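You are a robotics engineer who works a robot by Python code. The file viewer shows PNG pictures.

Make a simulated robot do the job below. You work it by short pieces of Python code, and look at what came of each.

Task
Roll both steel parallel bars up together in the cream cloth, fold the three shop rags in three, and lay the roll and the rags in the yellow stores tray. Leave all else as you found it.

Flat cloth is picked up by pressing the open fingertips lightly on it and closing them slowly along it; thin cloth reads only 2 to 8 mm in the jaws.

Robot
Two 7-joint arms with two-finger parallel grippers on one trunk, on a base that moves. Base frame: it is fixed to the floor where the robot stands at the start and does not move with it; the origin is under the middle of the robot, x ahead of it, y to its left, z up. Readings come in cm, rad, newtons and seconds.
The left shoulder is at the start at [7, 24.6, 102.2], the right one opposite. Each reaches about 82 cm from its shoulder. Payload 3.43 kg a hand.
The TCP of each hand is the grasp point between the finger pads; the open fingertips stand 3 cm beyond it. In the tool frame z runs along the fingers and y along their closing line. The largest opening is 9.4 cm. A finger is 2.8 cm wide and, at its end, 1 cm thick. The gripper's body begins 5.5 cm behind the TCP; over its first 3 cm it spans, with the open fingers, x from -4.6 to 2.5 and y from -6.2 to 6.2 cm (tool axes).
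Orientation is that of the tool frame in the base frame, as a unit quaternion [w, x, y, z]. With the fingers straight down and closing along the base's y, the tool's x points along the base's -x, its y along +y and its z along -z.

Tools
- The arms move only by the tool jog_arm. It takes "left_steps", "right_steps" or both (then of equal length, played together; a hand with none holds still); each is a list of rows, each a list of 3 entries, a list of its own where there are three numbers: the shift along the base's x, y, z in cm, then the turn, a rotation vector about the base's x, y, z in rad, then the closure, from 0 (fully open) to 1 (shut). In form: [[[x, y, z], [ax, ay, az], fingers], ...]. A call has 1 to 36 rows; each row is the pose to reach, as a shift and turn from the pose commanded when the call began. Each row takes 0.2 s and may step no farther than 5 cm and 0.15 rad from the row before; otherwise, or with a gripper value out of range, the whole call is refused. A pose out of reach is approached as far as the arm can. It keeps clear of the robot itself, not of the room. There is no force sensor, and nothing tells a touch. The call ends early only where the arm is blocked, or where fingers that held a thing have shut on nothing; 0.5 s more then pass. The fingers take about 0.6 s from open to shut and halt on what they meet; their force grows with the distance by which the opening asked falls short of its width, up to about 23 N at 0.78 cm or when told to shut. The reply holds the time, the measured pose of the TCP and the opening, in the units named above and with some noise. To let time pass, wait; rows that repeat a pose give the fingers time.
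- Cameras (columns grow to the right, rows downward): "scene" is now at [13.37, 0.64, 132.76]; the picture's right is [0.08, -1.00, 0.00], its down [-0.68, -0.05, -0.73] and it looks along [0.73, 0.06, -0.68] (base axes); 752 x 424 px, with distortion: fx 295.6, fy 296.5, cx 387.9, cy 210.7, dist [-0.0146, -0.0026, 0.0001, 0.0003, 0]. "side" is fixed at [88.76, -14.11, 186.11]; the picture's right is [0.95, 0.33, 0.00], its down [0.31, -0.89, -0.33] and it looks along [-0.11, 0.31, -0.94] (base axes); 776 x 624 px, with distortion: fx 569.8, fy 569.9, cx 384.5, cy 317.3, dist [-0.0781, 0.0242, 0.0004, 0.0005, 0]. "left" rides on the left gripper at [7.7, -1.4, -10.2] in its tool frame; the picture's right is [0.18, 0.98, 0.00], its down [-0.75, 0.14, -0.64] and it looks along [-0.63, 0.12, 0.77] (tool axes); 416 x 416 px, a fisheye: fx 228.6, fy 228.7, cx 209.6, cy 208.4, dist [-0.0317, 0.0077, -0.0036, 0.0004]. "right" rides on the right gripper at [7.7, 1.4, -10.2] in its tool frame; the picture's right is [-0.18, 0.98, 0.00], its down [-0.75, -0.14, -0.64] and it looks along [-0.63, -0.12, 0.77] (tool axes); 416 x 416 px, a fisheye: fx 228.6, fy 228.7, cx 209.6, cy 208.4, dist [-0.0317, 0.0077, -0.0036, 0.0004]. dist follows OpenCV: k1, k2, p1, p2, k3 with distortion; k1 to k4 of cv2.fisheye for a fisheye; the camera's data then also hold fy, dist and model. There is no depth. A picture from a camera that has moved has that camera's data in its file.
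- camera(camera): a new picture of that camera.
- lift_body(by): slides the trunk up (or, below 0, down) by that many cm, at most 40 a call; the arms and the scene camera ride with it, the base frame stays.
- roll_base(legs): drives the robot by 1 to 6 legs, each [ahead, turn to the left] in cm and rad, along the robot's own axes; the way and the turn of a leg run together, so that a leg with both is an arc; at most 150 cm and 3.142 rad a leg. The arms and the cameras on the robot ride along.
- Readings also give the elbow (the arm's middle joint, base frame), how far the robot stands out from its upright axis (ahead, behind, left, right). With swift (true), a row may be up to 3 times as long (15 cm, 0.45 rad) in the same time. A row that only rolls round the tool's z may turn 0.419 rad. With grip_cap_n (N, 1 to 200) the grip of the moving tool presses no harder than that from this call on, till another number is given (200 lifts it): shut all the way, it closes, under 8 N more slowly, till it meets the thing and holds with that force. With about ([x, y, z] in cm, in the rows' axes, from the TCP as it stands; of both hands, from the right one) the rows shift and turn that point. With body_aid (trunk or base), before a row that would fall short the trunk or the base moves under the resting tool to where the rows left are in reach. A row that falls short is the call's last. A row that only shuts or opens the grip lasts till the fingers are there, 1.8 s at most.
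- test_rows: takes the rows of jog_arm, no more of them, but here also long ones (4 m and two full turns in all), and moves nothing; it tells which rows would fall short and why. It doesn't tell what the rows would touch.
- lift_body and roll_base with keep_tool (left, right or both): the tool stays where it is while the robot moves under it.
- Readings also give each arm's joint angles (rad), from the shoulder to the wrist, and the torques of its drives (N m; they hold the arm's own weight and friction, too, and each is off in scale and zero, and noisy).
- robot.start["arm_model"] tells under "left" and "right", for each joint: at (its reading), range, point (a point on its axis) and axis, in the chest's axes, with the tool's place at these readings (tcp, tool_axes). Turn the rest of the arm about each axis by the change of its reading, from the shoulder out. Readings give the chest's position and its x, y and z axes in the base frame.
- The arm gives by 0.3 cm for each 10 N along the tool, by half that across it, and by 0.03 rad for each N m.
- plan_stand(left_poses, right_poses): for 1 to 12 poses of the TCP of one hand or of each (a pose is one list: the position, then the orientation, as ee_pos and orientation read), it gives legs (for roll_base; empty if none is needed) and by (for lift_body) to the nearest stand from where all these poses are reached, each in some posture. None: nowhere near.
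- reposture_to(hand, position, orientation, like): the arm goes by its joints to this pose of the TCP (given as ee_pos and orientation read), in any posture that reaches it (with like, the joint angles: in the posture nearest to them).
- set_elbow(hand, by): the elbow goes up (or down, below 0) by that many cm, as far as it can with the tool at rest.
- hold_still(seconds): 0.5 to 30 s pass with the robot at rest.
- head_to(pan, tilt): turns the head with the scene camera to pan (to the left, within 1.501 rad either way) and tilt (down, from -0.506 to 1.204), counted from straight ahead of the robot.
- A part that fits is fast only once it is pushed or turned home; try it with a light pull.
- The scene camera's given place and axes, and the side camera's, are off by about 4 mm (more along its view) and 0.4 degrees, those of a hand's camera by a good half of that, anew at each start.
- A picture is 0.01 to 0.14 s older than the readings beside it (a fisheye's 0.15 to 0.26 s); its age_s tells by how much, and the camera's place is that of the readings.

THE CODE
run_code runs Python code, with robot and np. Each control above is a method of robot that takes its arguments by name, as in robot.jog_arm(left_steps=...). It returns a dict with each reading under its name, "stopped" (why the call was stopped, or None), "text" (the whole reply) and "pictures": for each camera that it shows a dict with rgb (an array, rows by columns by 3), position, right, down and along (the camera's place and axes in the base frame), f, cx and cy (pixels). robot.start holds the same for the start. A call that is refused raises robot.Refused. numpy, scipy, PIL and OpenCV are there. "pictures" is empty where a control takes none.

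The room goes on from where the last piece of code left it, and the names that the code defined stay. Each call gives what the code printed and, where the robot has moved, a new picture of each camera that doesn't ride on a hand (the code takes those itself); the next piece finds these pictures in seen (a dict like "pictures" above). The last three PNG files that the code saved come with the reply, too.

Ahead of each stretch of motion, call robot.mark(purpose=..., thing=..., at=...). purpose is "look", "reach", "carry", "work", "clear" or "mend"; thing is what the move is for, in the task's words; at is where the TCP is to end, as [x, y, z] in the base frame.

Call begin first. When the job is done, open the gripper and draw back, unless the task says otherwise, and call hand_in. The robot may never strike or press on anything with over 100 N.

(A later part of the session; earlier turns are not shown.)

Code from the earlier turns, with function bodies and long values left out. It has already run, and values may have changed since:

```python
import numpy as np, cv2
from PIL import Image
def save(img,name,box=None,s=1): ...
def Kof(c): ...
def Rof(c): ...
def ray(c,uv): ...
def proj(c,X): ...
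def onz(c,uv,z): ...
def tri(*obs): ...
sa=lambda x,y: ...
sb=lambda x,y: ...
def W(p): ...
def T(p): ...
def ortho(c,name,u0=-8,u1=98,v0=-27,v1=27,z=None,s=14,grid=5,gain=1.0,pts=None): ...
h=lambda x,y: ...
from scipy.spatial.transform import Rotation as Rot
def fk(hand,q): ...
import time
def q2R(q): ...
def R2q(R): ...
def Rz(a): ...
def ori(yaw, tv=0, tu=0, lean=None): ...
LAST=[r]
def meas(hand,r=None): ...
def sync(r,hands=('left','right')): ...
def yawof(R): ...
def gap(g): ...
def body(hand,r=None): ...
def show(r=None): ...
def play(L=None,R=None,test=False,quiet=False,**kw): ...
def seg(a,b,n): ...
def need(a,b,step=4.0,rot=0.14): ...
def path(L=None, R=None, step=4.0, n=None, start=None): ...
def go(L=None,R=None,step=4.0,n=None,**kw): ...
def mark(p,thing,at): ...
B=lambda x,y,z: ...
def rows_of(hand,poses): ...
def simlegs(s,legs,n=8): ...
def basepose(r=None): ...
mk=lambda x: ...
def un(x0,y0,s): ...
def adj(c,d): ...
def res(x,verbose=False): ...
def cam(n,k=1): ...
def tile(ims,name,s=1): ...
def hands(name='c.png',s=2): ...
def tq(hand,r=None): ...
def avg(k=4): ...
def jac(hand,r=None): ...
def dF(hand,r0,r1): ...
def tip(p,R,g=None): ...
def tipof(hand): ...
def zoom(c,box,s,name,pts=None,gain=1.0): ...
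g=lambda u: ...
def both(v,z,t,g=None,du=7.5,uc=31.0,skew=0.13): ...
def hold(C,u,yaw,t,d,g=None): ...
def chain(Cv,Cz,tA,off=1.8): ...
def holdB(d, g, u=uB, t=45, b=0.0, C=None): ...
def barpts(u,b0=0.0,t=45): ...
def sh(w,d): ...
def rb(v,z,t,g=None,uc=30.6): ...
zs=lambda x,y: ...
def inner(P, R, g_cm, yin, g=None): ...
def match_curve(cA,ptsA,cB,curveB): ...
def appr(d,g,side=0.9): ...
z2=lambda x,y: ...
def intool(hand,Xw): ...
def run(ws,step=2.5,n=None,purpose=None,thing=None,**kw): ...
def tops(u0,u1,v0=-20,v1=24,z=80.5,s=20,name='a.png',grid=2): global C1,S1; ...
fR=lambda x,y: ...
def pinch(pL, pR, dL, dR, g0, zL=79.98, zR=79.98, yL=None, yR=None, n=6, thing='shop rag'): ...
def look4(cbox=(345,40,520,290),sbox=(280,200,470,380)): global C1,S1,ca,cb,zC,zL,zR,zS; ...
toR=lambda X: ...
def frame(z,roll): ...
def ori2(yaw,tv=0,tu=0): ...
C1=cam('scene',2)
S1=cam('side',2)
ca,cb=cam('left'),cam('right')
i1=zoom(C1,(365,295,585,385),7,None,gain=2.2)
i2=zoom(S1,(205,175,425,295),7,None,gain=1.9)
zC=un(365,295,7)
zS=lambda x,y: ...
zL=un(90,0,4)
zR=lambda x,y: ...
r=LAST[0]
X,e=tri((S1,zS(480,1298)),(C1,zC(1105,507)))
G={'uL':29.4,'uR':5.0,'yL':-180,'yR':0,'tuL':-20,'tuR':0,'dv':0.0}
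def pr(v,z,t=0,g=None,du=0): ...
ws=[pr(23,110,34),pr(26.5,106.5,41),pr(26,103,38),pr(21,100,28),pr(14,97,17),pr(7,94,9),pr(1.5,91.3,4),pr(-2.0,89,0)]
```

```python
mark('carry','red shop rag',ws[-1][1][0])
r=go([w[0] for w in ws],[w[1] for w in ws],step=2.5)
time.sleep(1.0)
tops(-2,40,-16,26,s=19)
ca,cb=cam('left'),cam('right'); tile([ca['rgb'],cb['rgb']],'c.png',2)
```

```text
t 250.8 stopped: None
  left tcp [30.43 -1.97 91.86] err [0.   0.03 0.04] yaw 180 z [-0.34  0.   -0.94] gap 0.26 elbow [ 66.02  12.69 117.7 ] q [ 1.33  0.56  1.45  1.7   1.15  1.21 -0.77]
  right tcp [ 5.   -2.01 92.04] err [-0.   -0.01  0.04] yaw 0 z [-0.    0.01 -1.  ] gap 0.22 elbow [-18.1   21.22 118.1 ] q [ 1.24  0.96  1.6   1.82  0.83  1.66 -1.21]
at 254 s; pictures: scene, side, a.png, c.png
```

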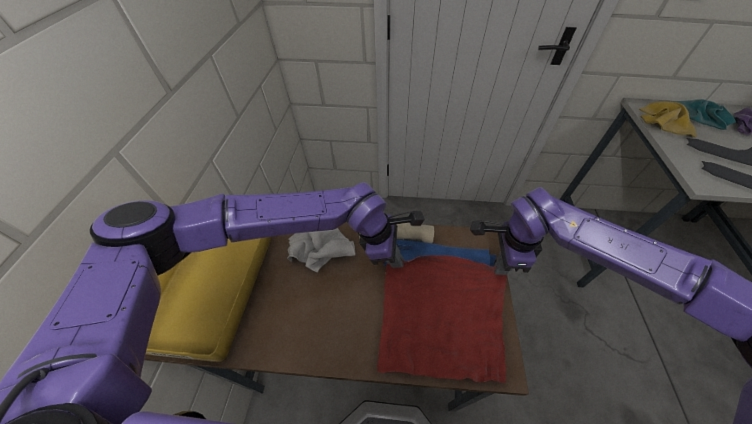

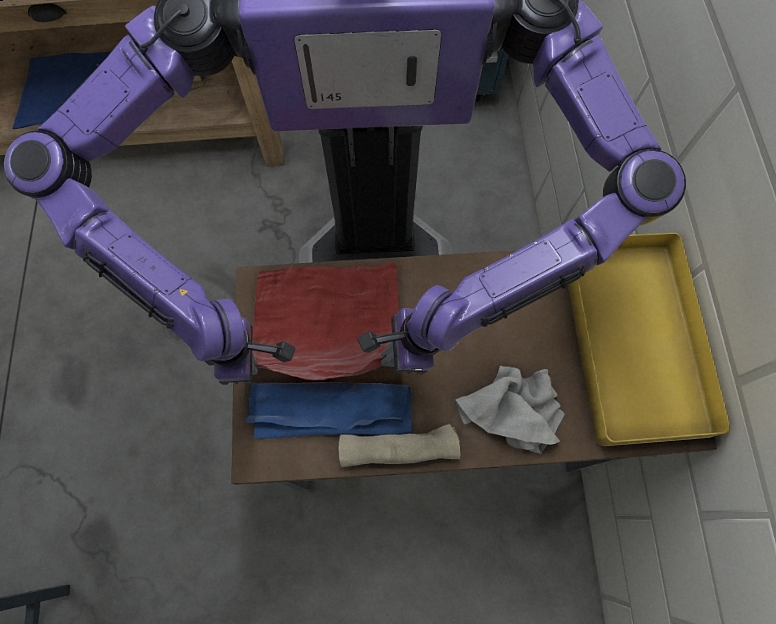

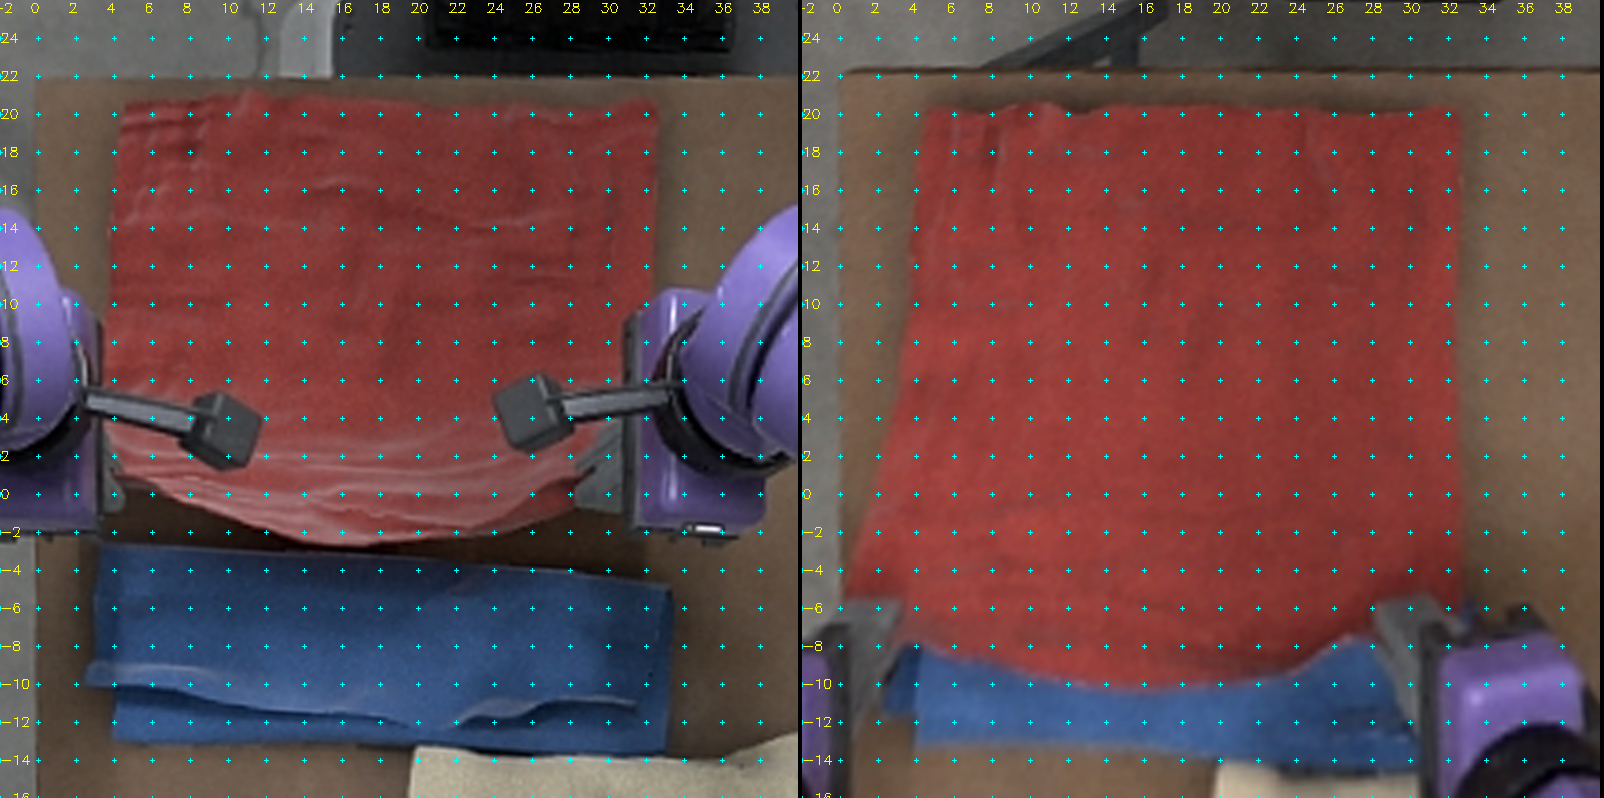

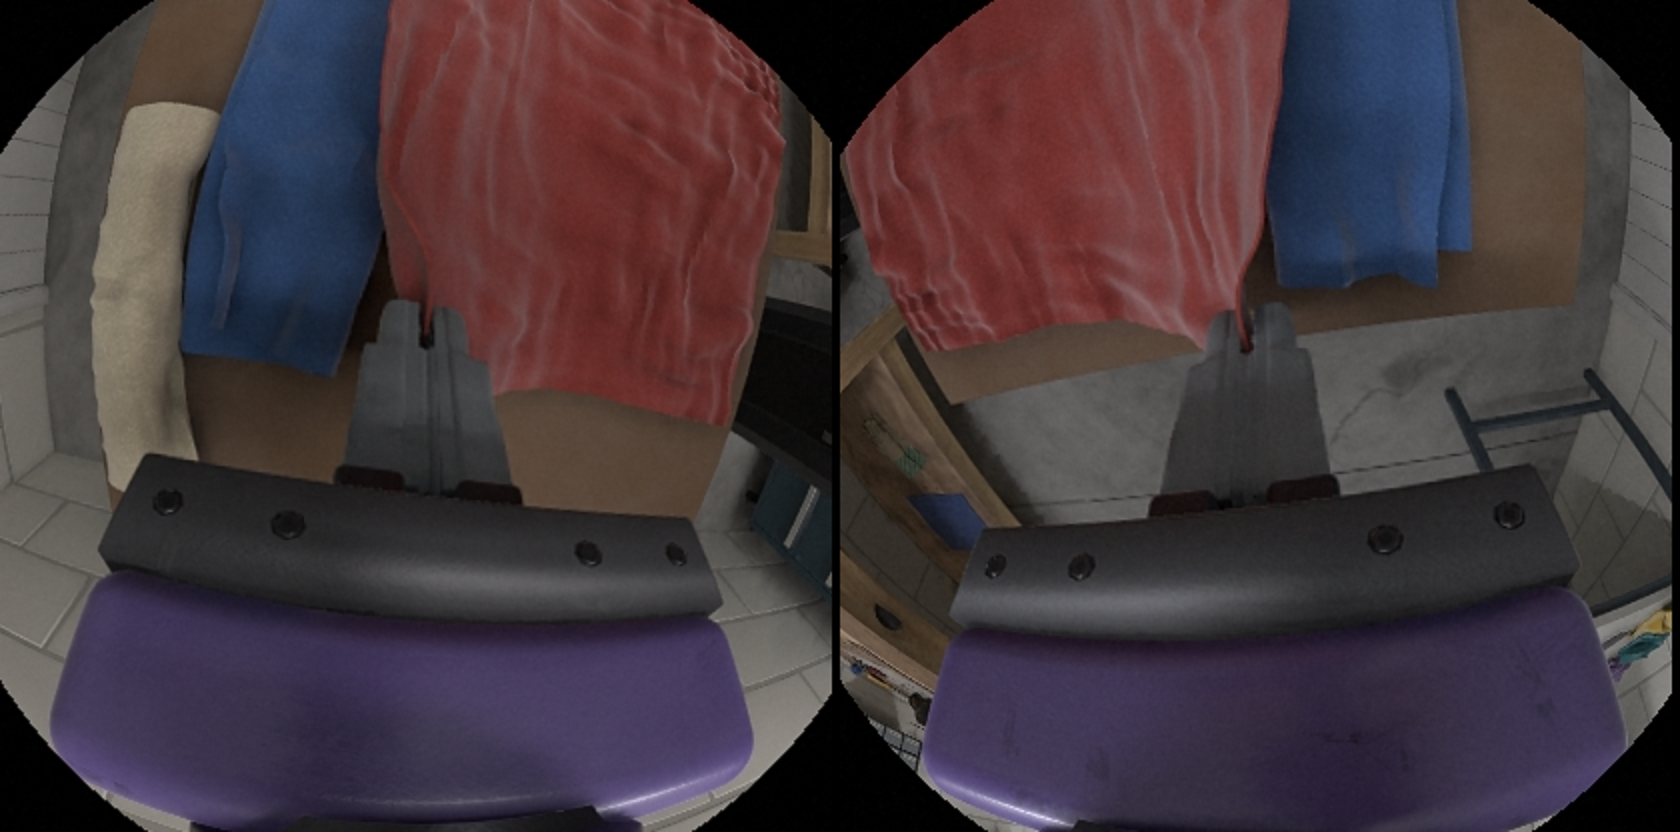

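```python
def prs(v,z,t=0,g=None,su=0,du=0): return tip([G['uL']+su+du,v+G['dv'],z],ori2(G['yL'],t,G['tuL']),g),tip([G['uR']+su-du,v-G['dv'],z],ori2(G['yR'],t,G['tuR']),g)
ws=[prs(-1.2,87,-6,su=.1),prs(0.9,86.2,-16,su=.3),prs(3.7,85.4,-28,su=.5),prs(6.2,83.9,-38,su=.7),prs(8.0,82.2,-45,su=.8)]
r=run(ws,step=2.0,purpose='work',thing='red shop rag')
time.sleep(1.0)
tops(-2,40,-16,26,s=19)
ca,cb=cam('left'),cam('right'); tile([ca['rgb'],cb['rgb']],'c.png',2)
```

```text
test: 8 rows; every row is in reach
t 256.8 stopped: None
  left tcp [31.23 10.1  84.3 ] err [0.   0.11 0.11] yaw 166 z [-0.34 -0.66 -0.66] gap 0.26 elbow [ 68.25  17.5  109.91] q [ 1.01  0.64  1.1   2.15 -0.6   1.39  0.03]
  right tcp [ 5.83 10.17 84.39] err [0.03 0.04 0.07] yaw -0 z [-0.   -0.71 -0.71] gap 0.22 elbow [-22.2   31.38 114.5 ] q [ 0.73  1.23  1.36  2.33 -0.65  1.32 -0.18]
at 257 s; pictures: scene, side, a.png, c.png
```

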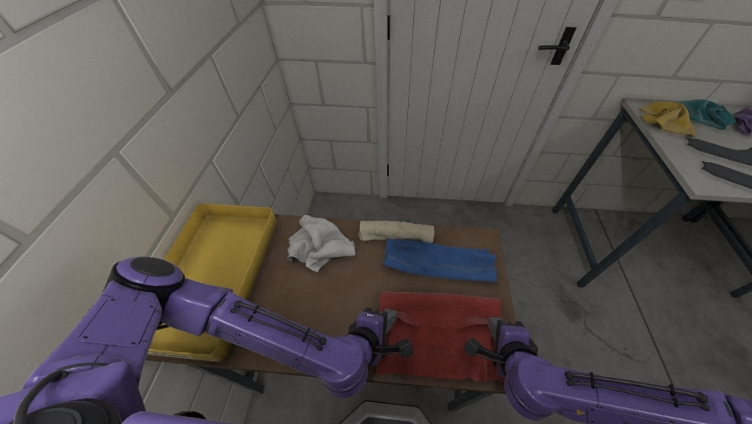

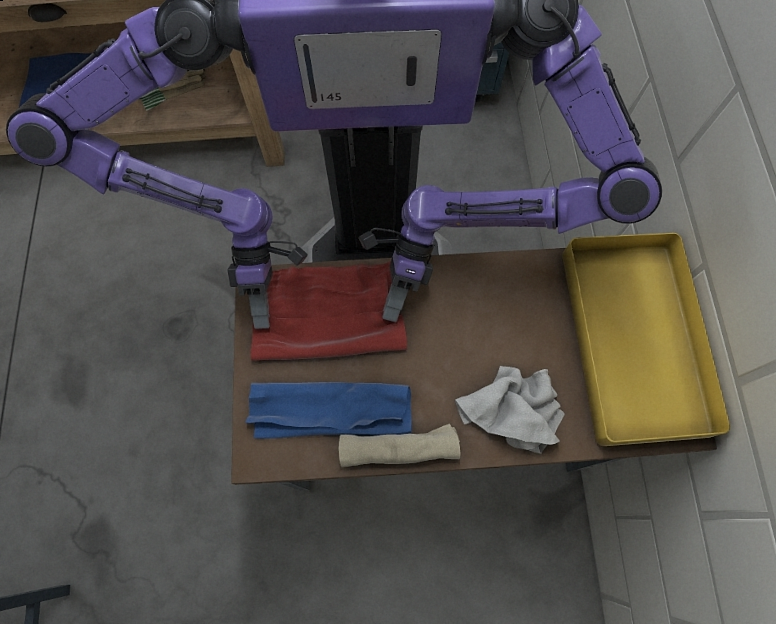

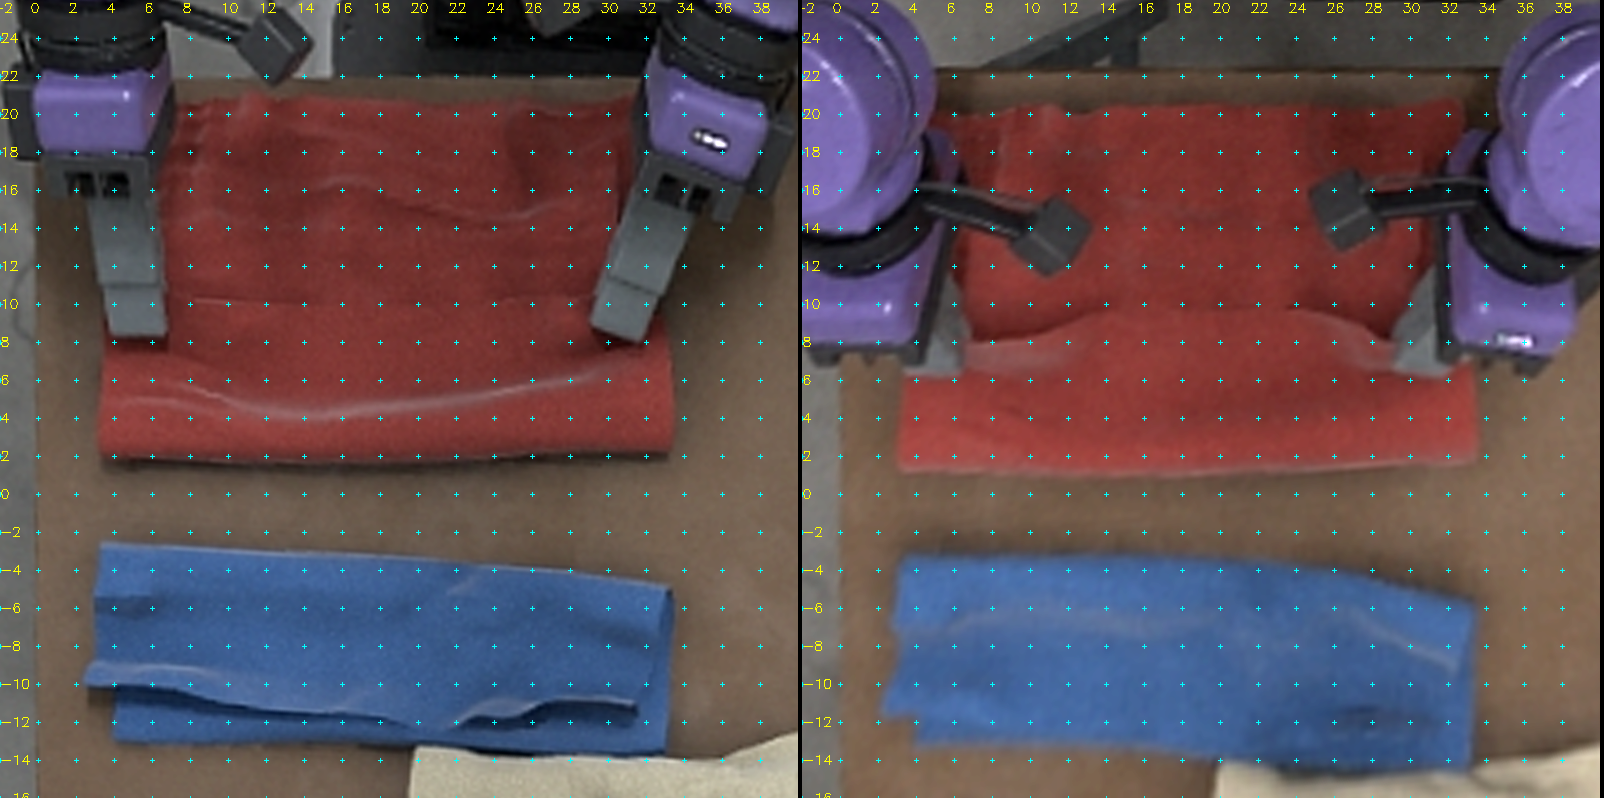

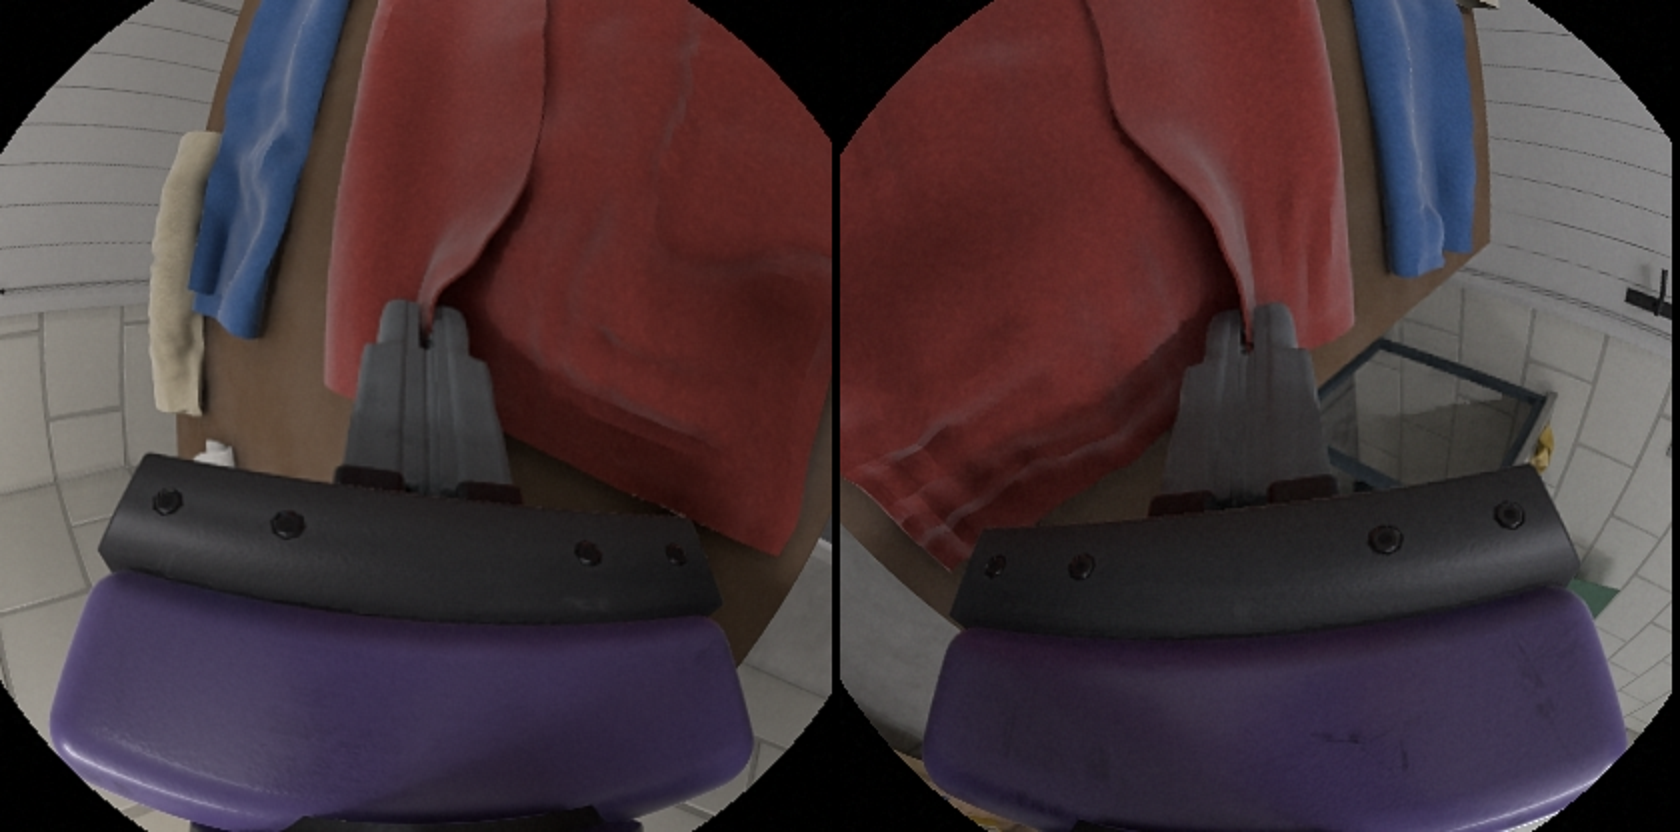

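```python
print(T(onz(ca,(390,277),80.4)), T(onz(cb,((952-840)/2,574/2),80.4)))
def oriD(yaw,d,tilt):
    # vertical tool, leaned so that the finger on the side d (unit u,v) is lower by 'tilt' degrees
    d=np.array([d[0],d[1],0.]); ax=np.cross([0,0,1.],d)
    return Rot.from_rotvec(ax*np.radians(tilt)).as_matrix()@ori(yaw)
s2=np.sqrt(.5); dL=np.array([s2,s2]); dR=np.array([-s2,s2])
RL=oriD(135,dL,2); RR=oriD(45,dR,2)
print(RL[:,1],RR[:,1])
cL=np.array([32.7,20.6]); cR=np.array([4.6,20.4]); g0=4.4
mL=cL+dL*(0.3-g0/2); mR=cR+dR*(0.3-g0/2)
w0=prs(8.0,82.2,-45,gap(1.5),su=.8); w1=prs(10.8,83.4,-38,gap(1.5),su=.8)
L=[w0[0],w1[0],tip([30.8,15.5,84.5],ori2(-200,-18,-10),gap(3)),tip([*mL,82.5],RL,gap(g0))]
R=[w0[1],w1[1],tip([5.9,15.5,84.5],ori2(20,-18),gap(3)),tip([*mR,82.5],RR,gap(g0))]
t=go(L,R,test=True)
if 'every row' in t['text']:
    mark('clear','red shop rag',R[1][0]); go(L[:2],R[:2],step=2.0,n=[2,2],quiet=True)
    mark('reach','red shop rag',R[-1][0]); r=go(L[2:],R[2:],step=3.0)
    time.sleep(.6)
    tops(-2,40,-16,26,s=19)
    ca,cb=cam('left'),cam('right'); tile([ca['rgb'],cb['rgb']],'c.png',2)
```

```text
[32.74 21.41 80.4 ] [ 4.13 20.69 80.4 ]
[ 0.71  0.71 -0.03] [ 0.71 -0.71  0.03]
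test: 10 rows; every row is in reach
t 260.7 stopped: None
  left tcp [31.41 19.34 85.56] err [-0.02  0.    0.06] yaw 135 z [-0.02 -0.02 -1.  ] gap 4.4 elbow [ 62.37  11.73 115.8 ] q [ 1.31  0.42  1.12  2.17  0.57  1.5  -0.87]
  right tcp [ 5.89 19.1  85.52] err [ 0.02 -0.03  0.02] yaw 45 z [ 0.02 -0.02 -1.  ] gap 4.37 elbow [-23.06  30.88 117.9 ] q [ 0.99  1.3   1.36  2.43  0.43  1.41 -1.49]
at 261 s; pictures: scene, side, a.png, c.png
```

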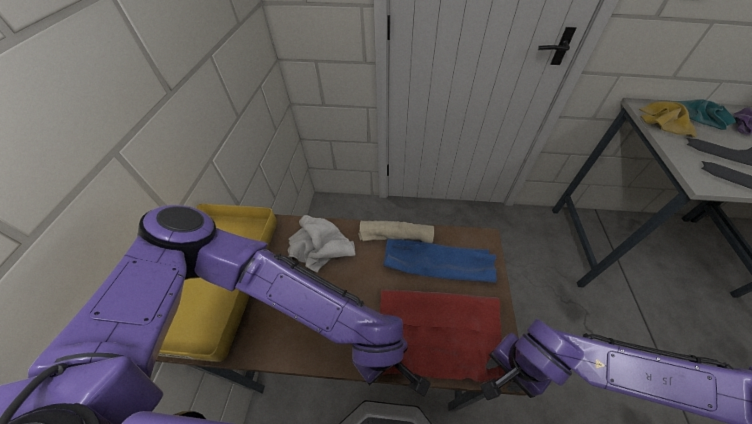

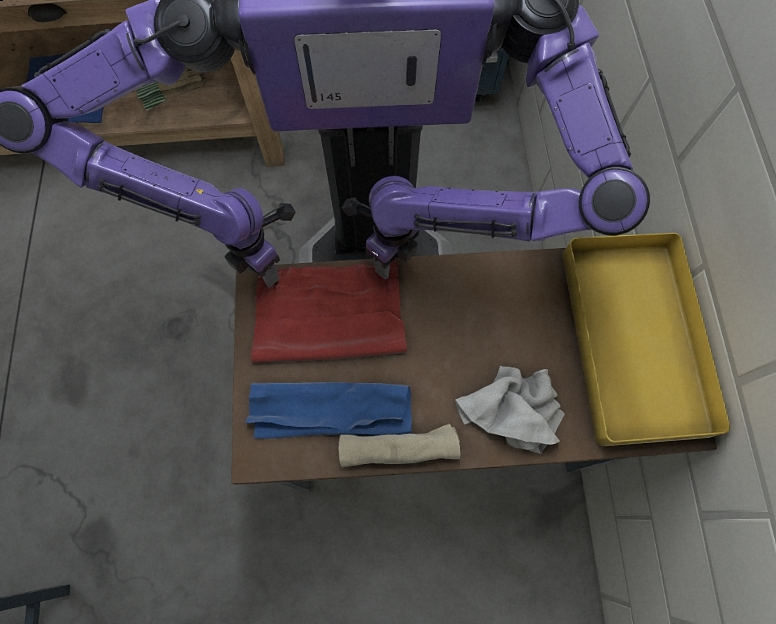

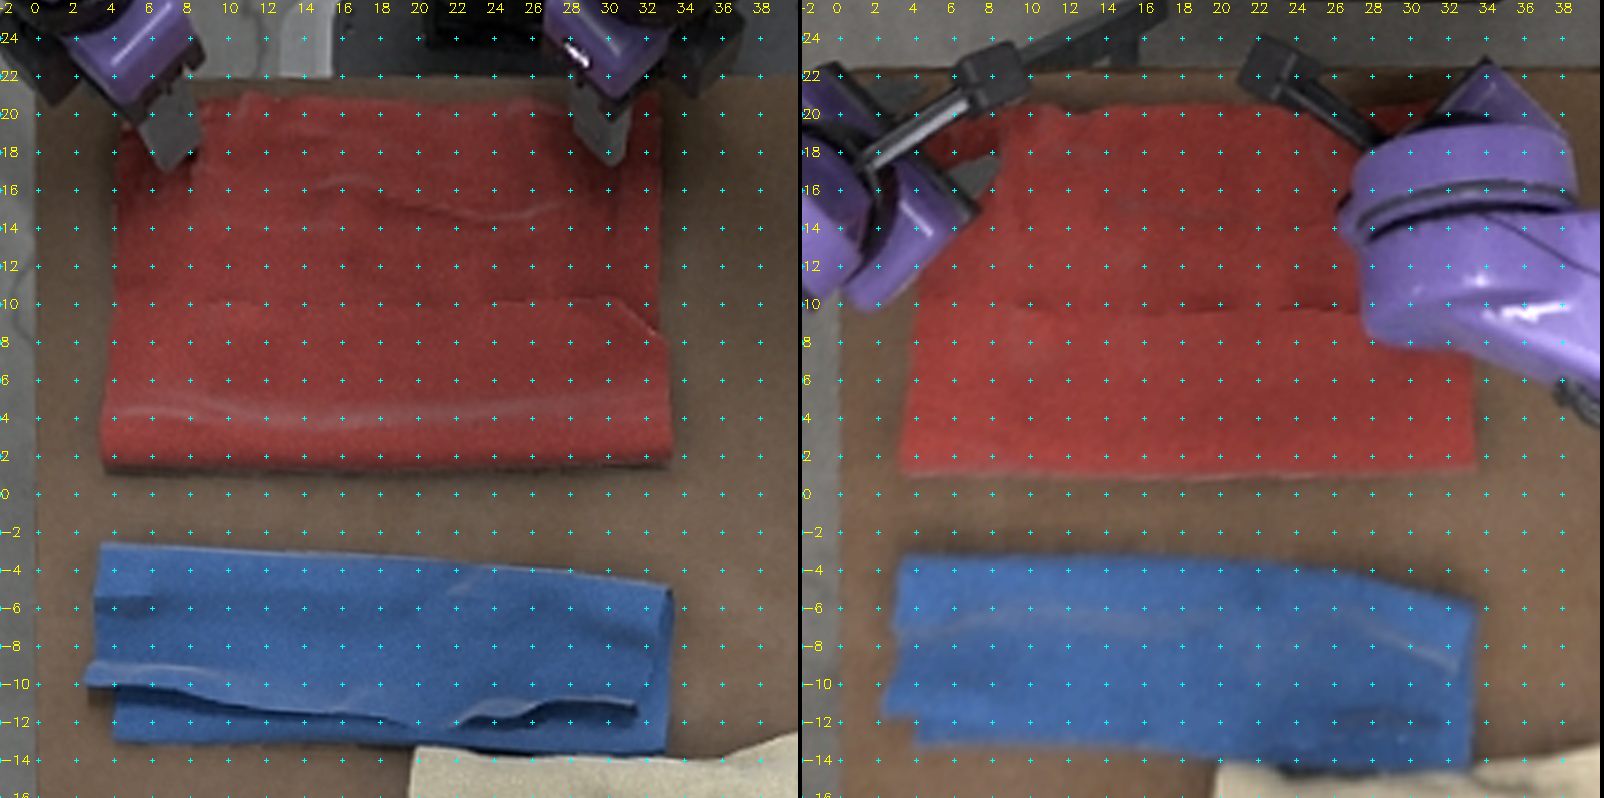

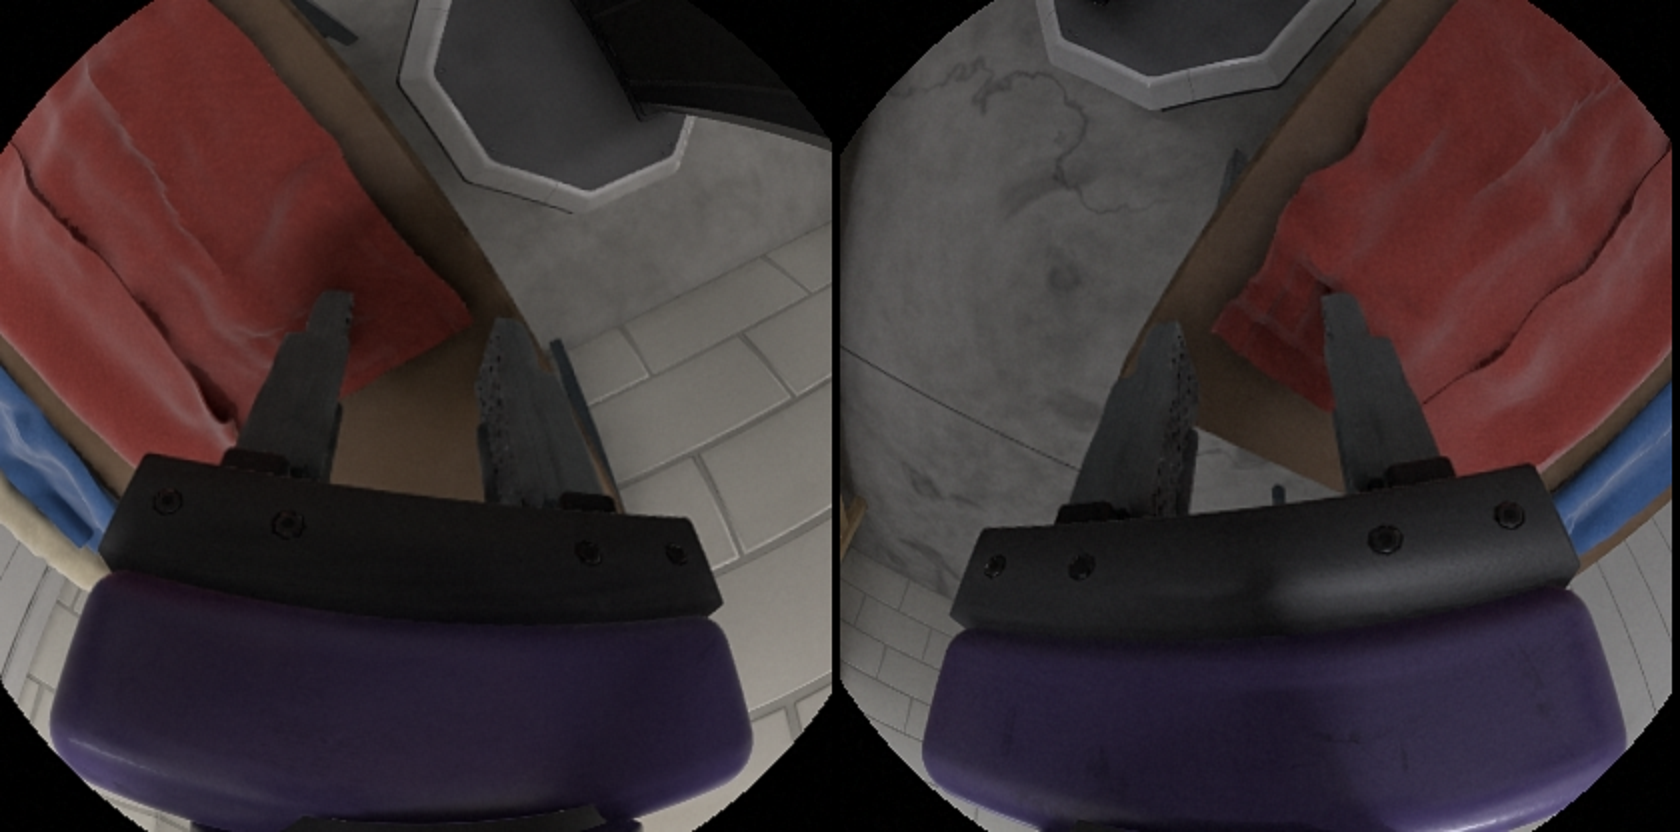

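```python
ca,cb=cam('left',2),cam('right',2)
tile([zoom(ca,(80,110,280,260),4,None,gain=2.2),zoom(cb,(140,110,340,260),4,None,gain=2.2)],'b.png')
zL=un(80,110,4); zR=lambda x,y: un(140,110,4)(x-804,y)
tile([ortho(ca,None,24,37,6,24,z=80.4,s=45,grid=1,gain=2.2),ortho(cb,None,0,13,6,24,z=80.4,s=45,grid=1,gain=2.2)],'c.png')
```

```text
at 261 s; pictures: b.png, c.png
```

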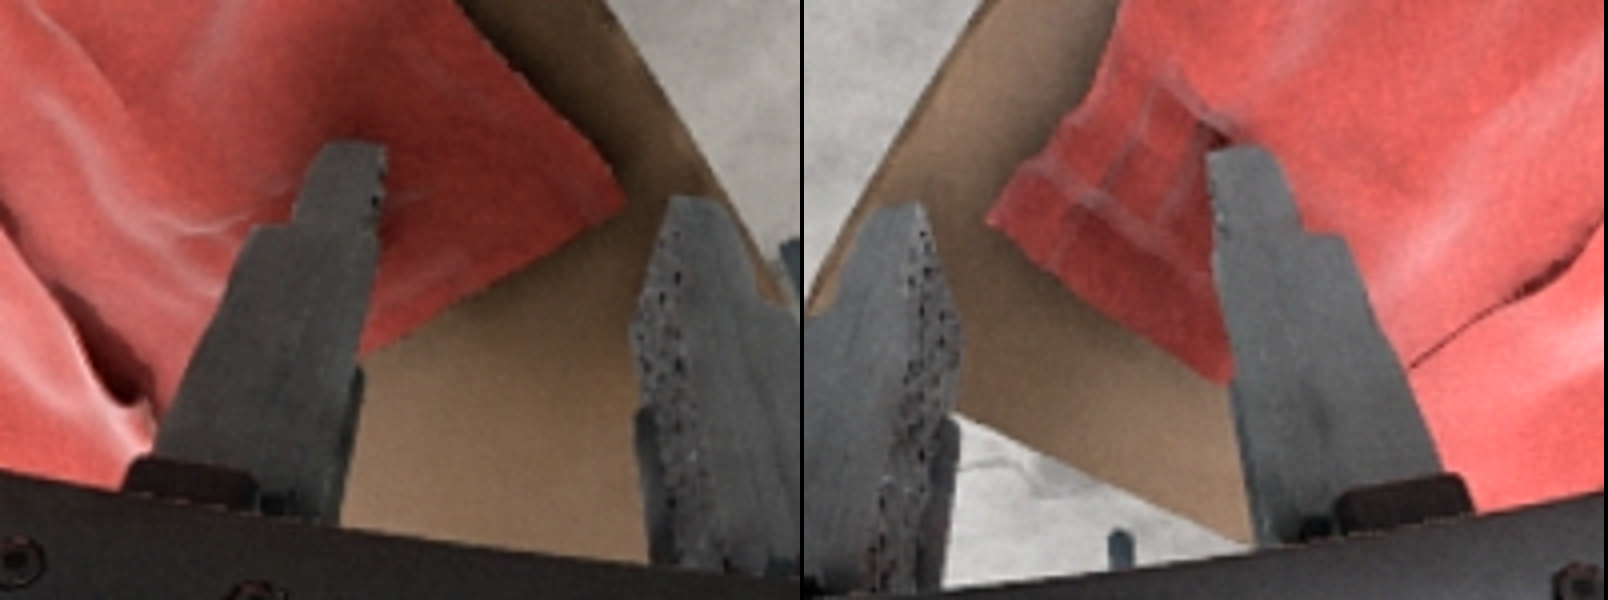

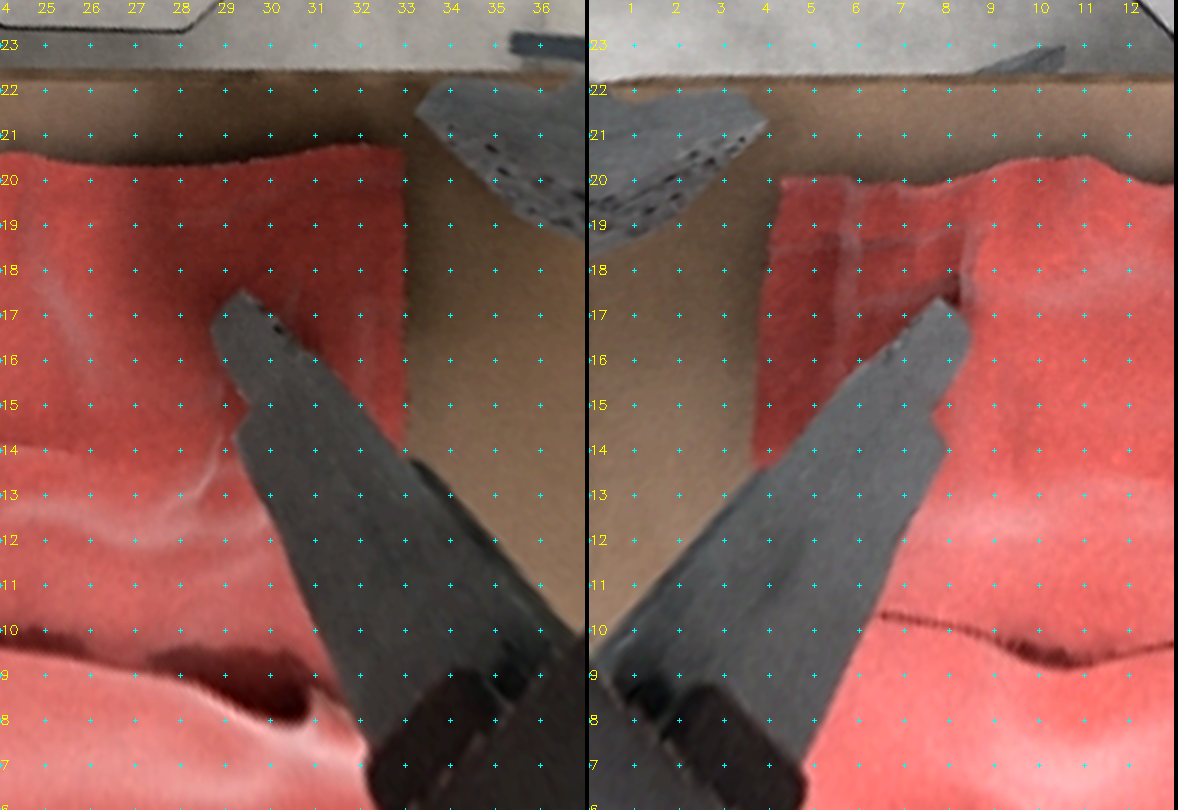

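```python
cL=np.array([32.85,20.65]); cR=np.array([4.45,20.1])
mL=cL+dL*(0.35-g0/2); mR=cR+dR*(0.35-g0/2)
mark('reach','red shop rag',[*mR,84.0])
go([tip([*mL,81.0],RL)],[tip([*mR,81.0],RR)],step=2,quiet=True)
r=pinch(mL,mR,-dL,-dR,g0,zL=79.95,zR=79.95,n=9,thing='red shop rag')
time.sleep(.5)
ca,cb=cam('left',2),cam('right',2)
tile([zoom(ca,(110,90,310,240),4,None,gain=2.2),zoom(cb,(110,90,310,240),4,None,gain=2.2)],'b.png')
tops(-2,40,-16,26,s=19)
```

```text
t 262.1 stopped: None
  left tcp [31.59 19.45 83.1 ] err [-0.03  0.04  0.15] yaw 135 z [-0.02 -0.02 -1.  ] gap 4.4 elbow [ 62.38  12.27 114.3 ] q [ 1.25  0.42  1.09  2.12  0.52  1.47 -0.88]
  right tcp [ 5.68 18.84 83.08] err [-0.   -0.02  0.13] yaw 45 z [ 0.02 -0.02 -1.  ] gap 4.37 elbow [-22.66  30.28 117.1 ] q [ 0.95  1.26  1.33  2.35  0.41  1.35 -1.47]
t 264.2 stopped: None
  left tcp [30.2  18.15 83.14] err [0.04 0.18 0.19] yaw 135 z [-0.02 -0.02 -1.  ] gap 0.18 elbow [ 61.15  11.91 114.3 ] q [ 1.25  0.38  1.12  2.06  0.56  1.46 -0.9 ]
  right tcp [ 7.07 17.5  83.11] err [-0.06  0.09  0.16] yaw 45 z [ 0.02 -0.02 -1.  ] gap 0.33 elbow [-21.88  28.76 116.  ] q [ 0.95  1.2   1.38  2.32  0.42  1.39 -1.47]
at 264 s; pictures: scene, side, b.png, a.png
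```

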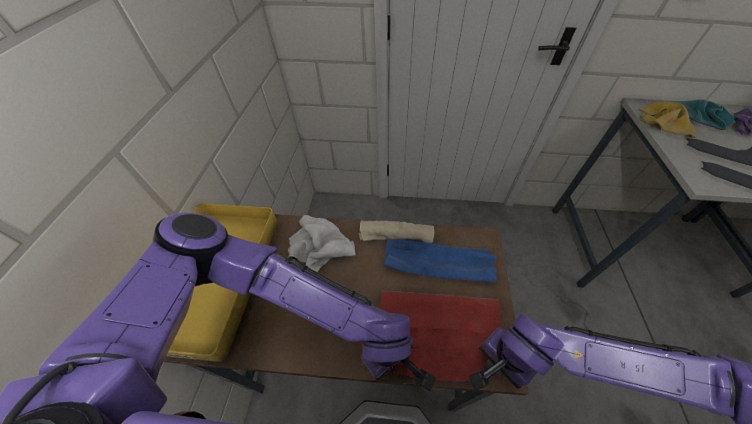

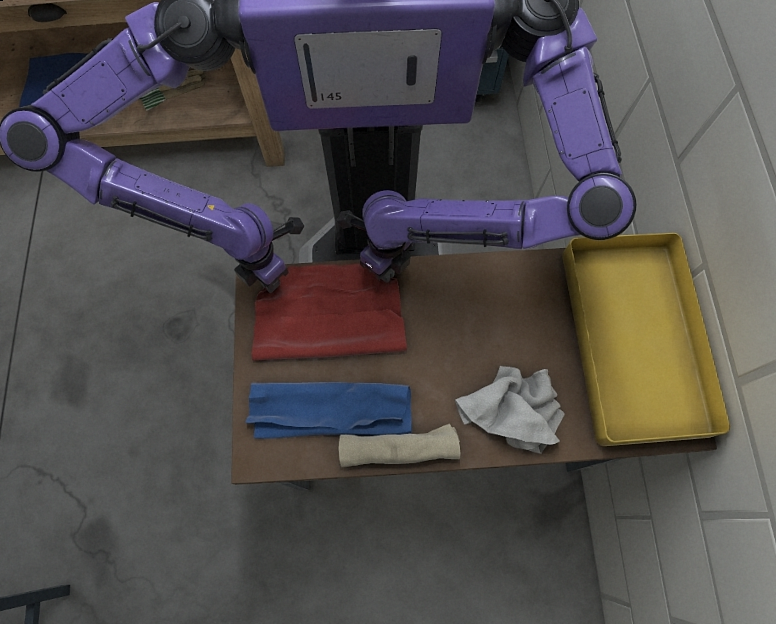

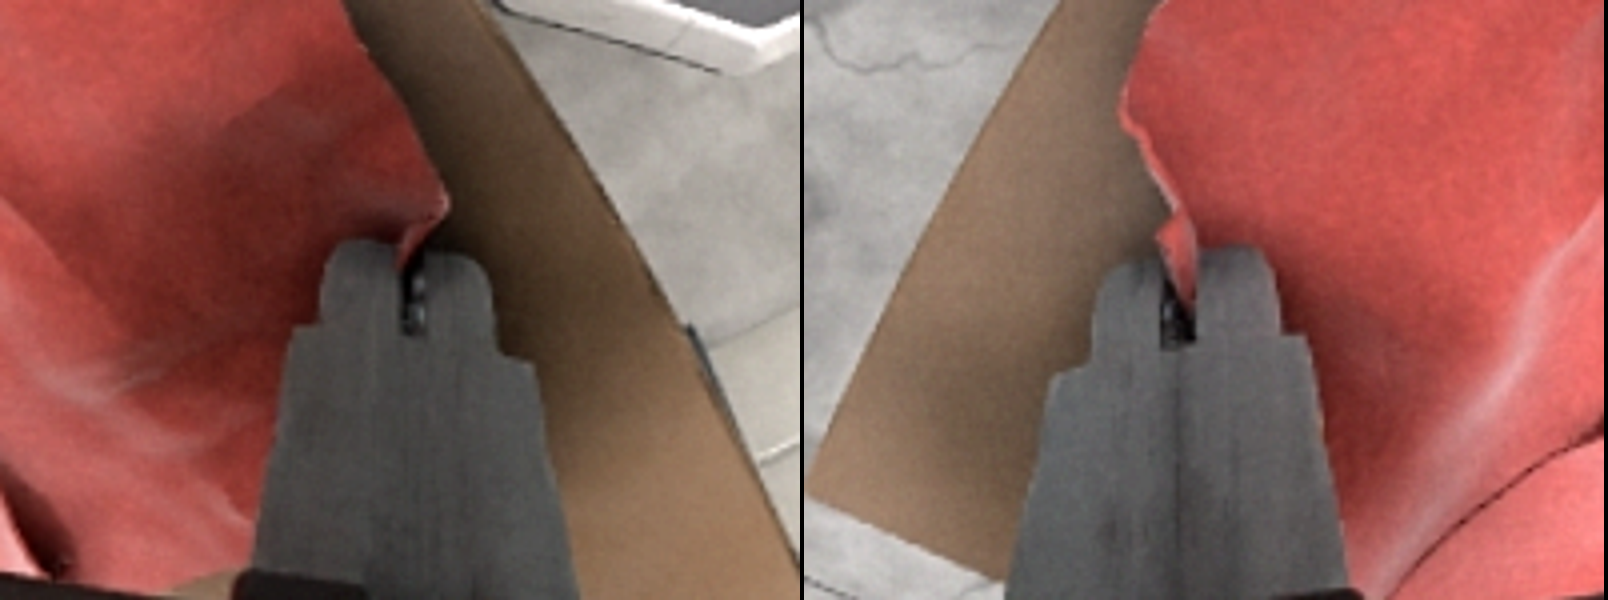

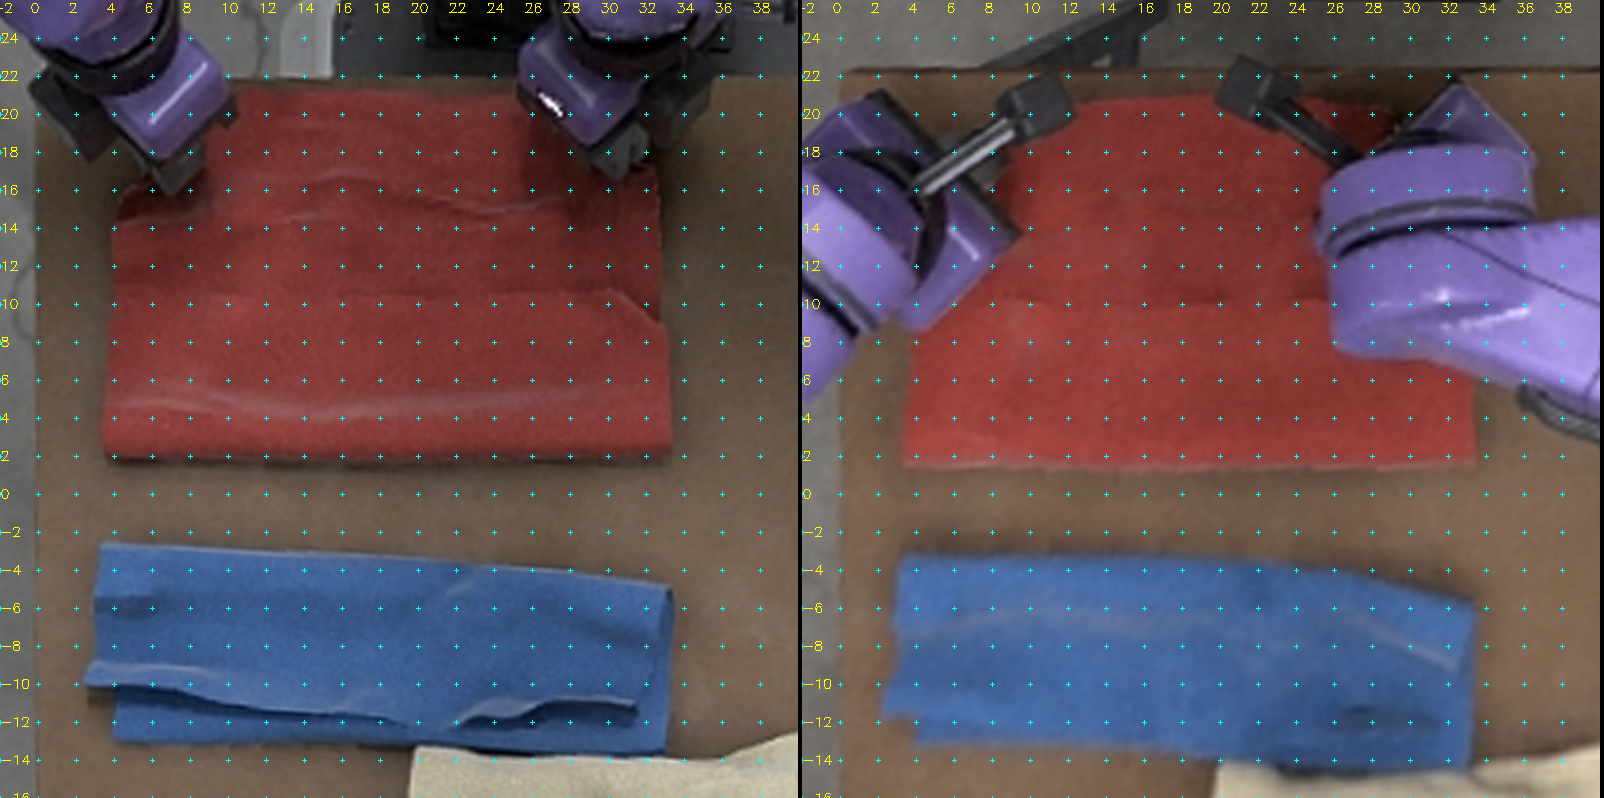

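```python
def pc(v,z,t,k,uL,uR,dv=0.2,g=None,tu=20):
    # k: 0 = diagonal pinch yaw, 1 = closing along v with the hands leaning outward
    return tip([uL,v+dv,z],ori2(135+45*k,t,-tu*k),g),tip([uR,v-dv,z],ori2(45-45*k,t,tu*k),g)
ws=[pc(17.4,81.9,-3,.2,30.2,7.05,.27),pc(15.7,84.3,0,.55,30.25,7.0,.22),pc(12.8,86.0,10,.9,30.3,6.9,.1),pc(9.7,85.8,22,1,30.3,6.8,0),pc(7.2,84.2,33,1,30.3,6.8,-.1),pc(5.6,82.5,42,1,30.3,6.8,-.15)]
r=run(ws,step=2.0,purpose='work',thing='red shop rag')
time.sleep(.6)
tops(-2,40,-16,26,s=19)
ca,cb=cam('left'),cam('right'); tile([ca['rgb'],cb['rgb']],'c.png',2)
```

```text
test: 14 rows; every row is in reach
t 267.5 stopped: None
  left tcp [31.31  3.59 84.65] err [-0.01  0.03  0.06] yaw -166 z [-0.34  0.63 -0.7 ] gap 0.18 elbow [ 60.09  13.01 111.  ] q [ 1.09  0.35  1.52  1.15  1.49  1.72 -1.28]
  right tcp [ 5.81  3.84 84.64] err [ 0.04 -0.02  0.05] yaw -14 z [ 0.34  0.63 -0.69] gap 0.33 elbow [-13.61  18.47 113.6 ] q [ 1.1   0.74  1.5   1.25  1.4   1.92 -1.67]
at 268 s; pictures: scene, side, a.png, c.png
```

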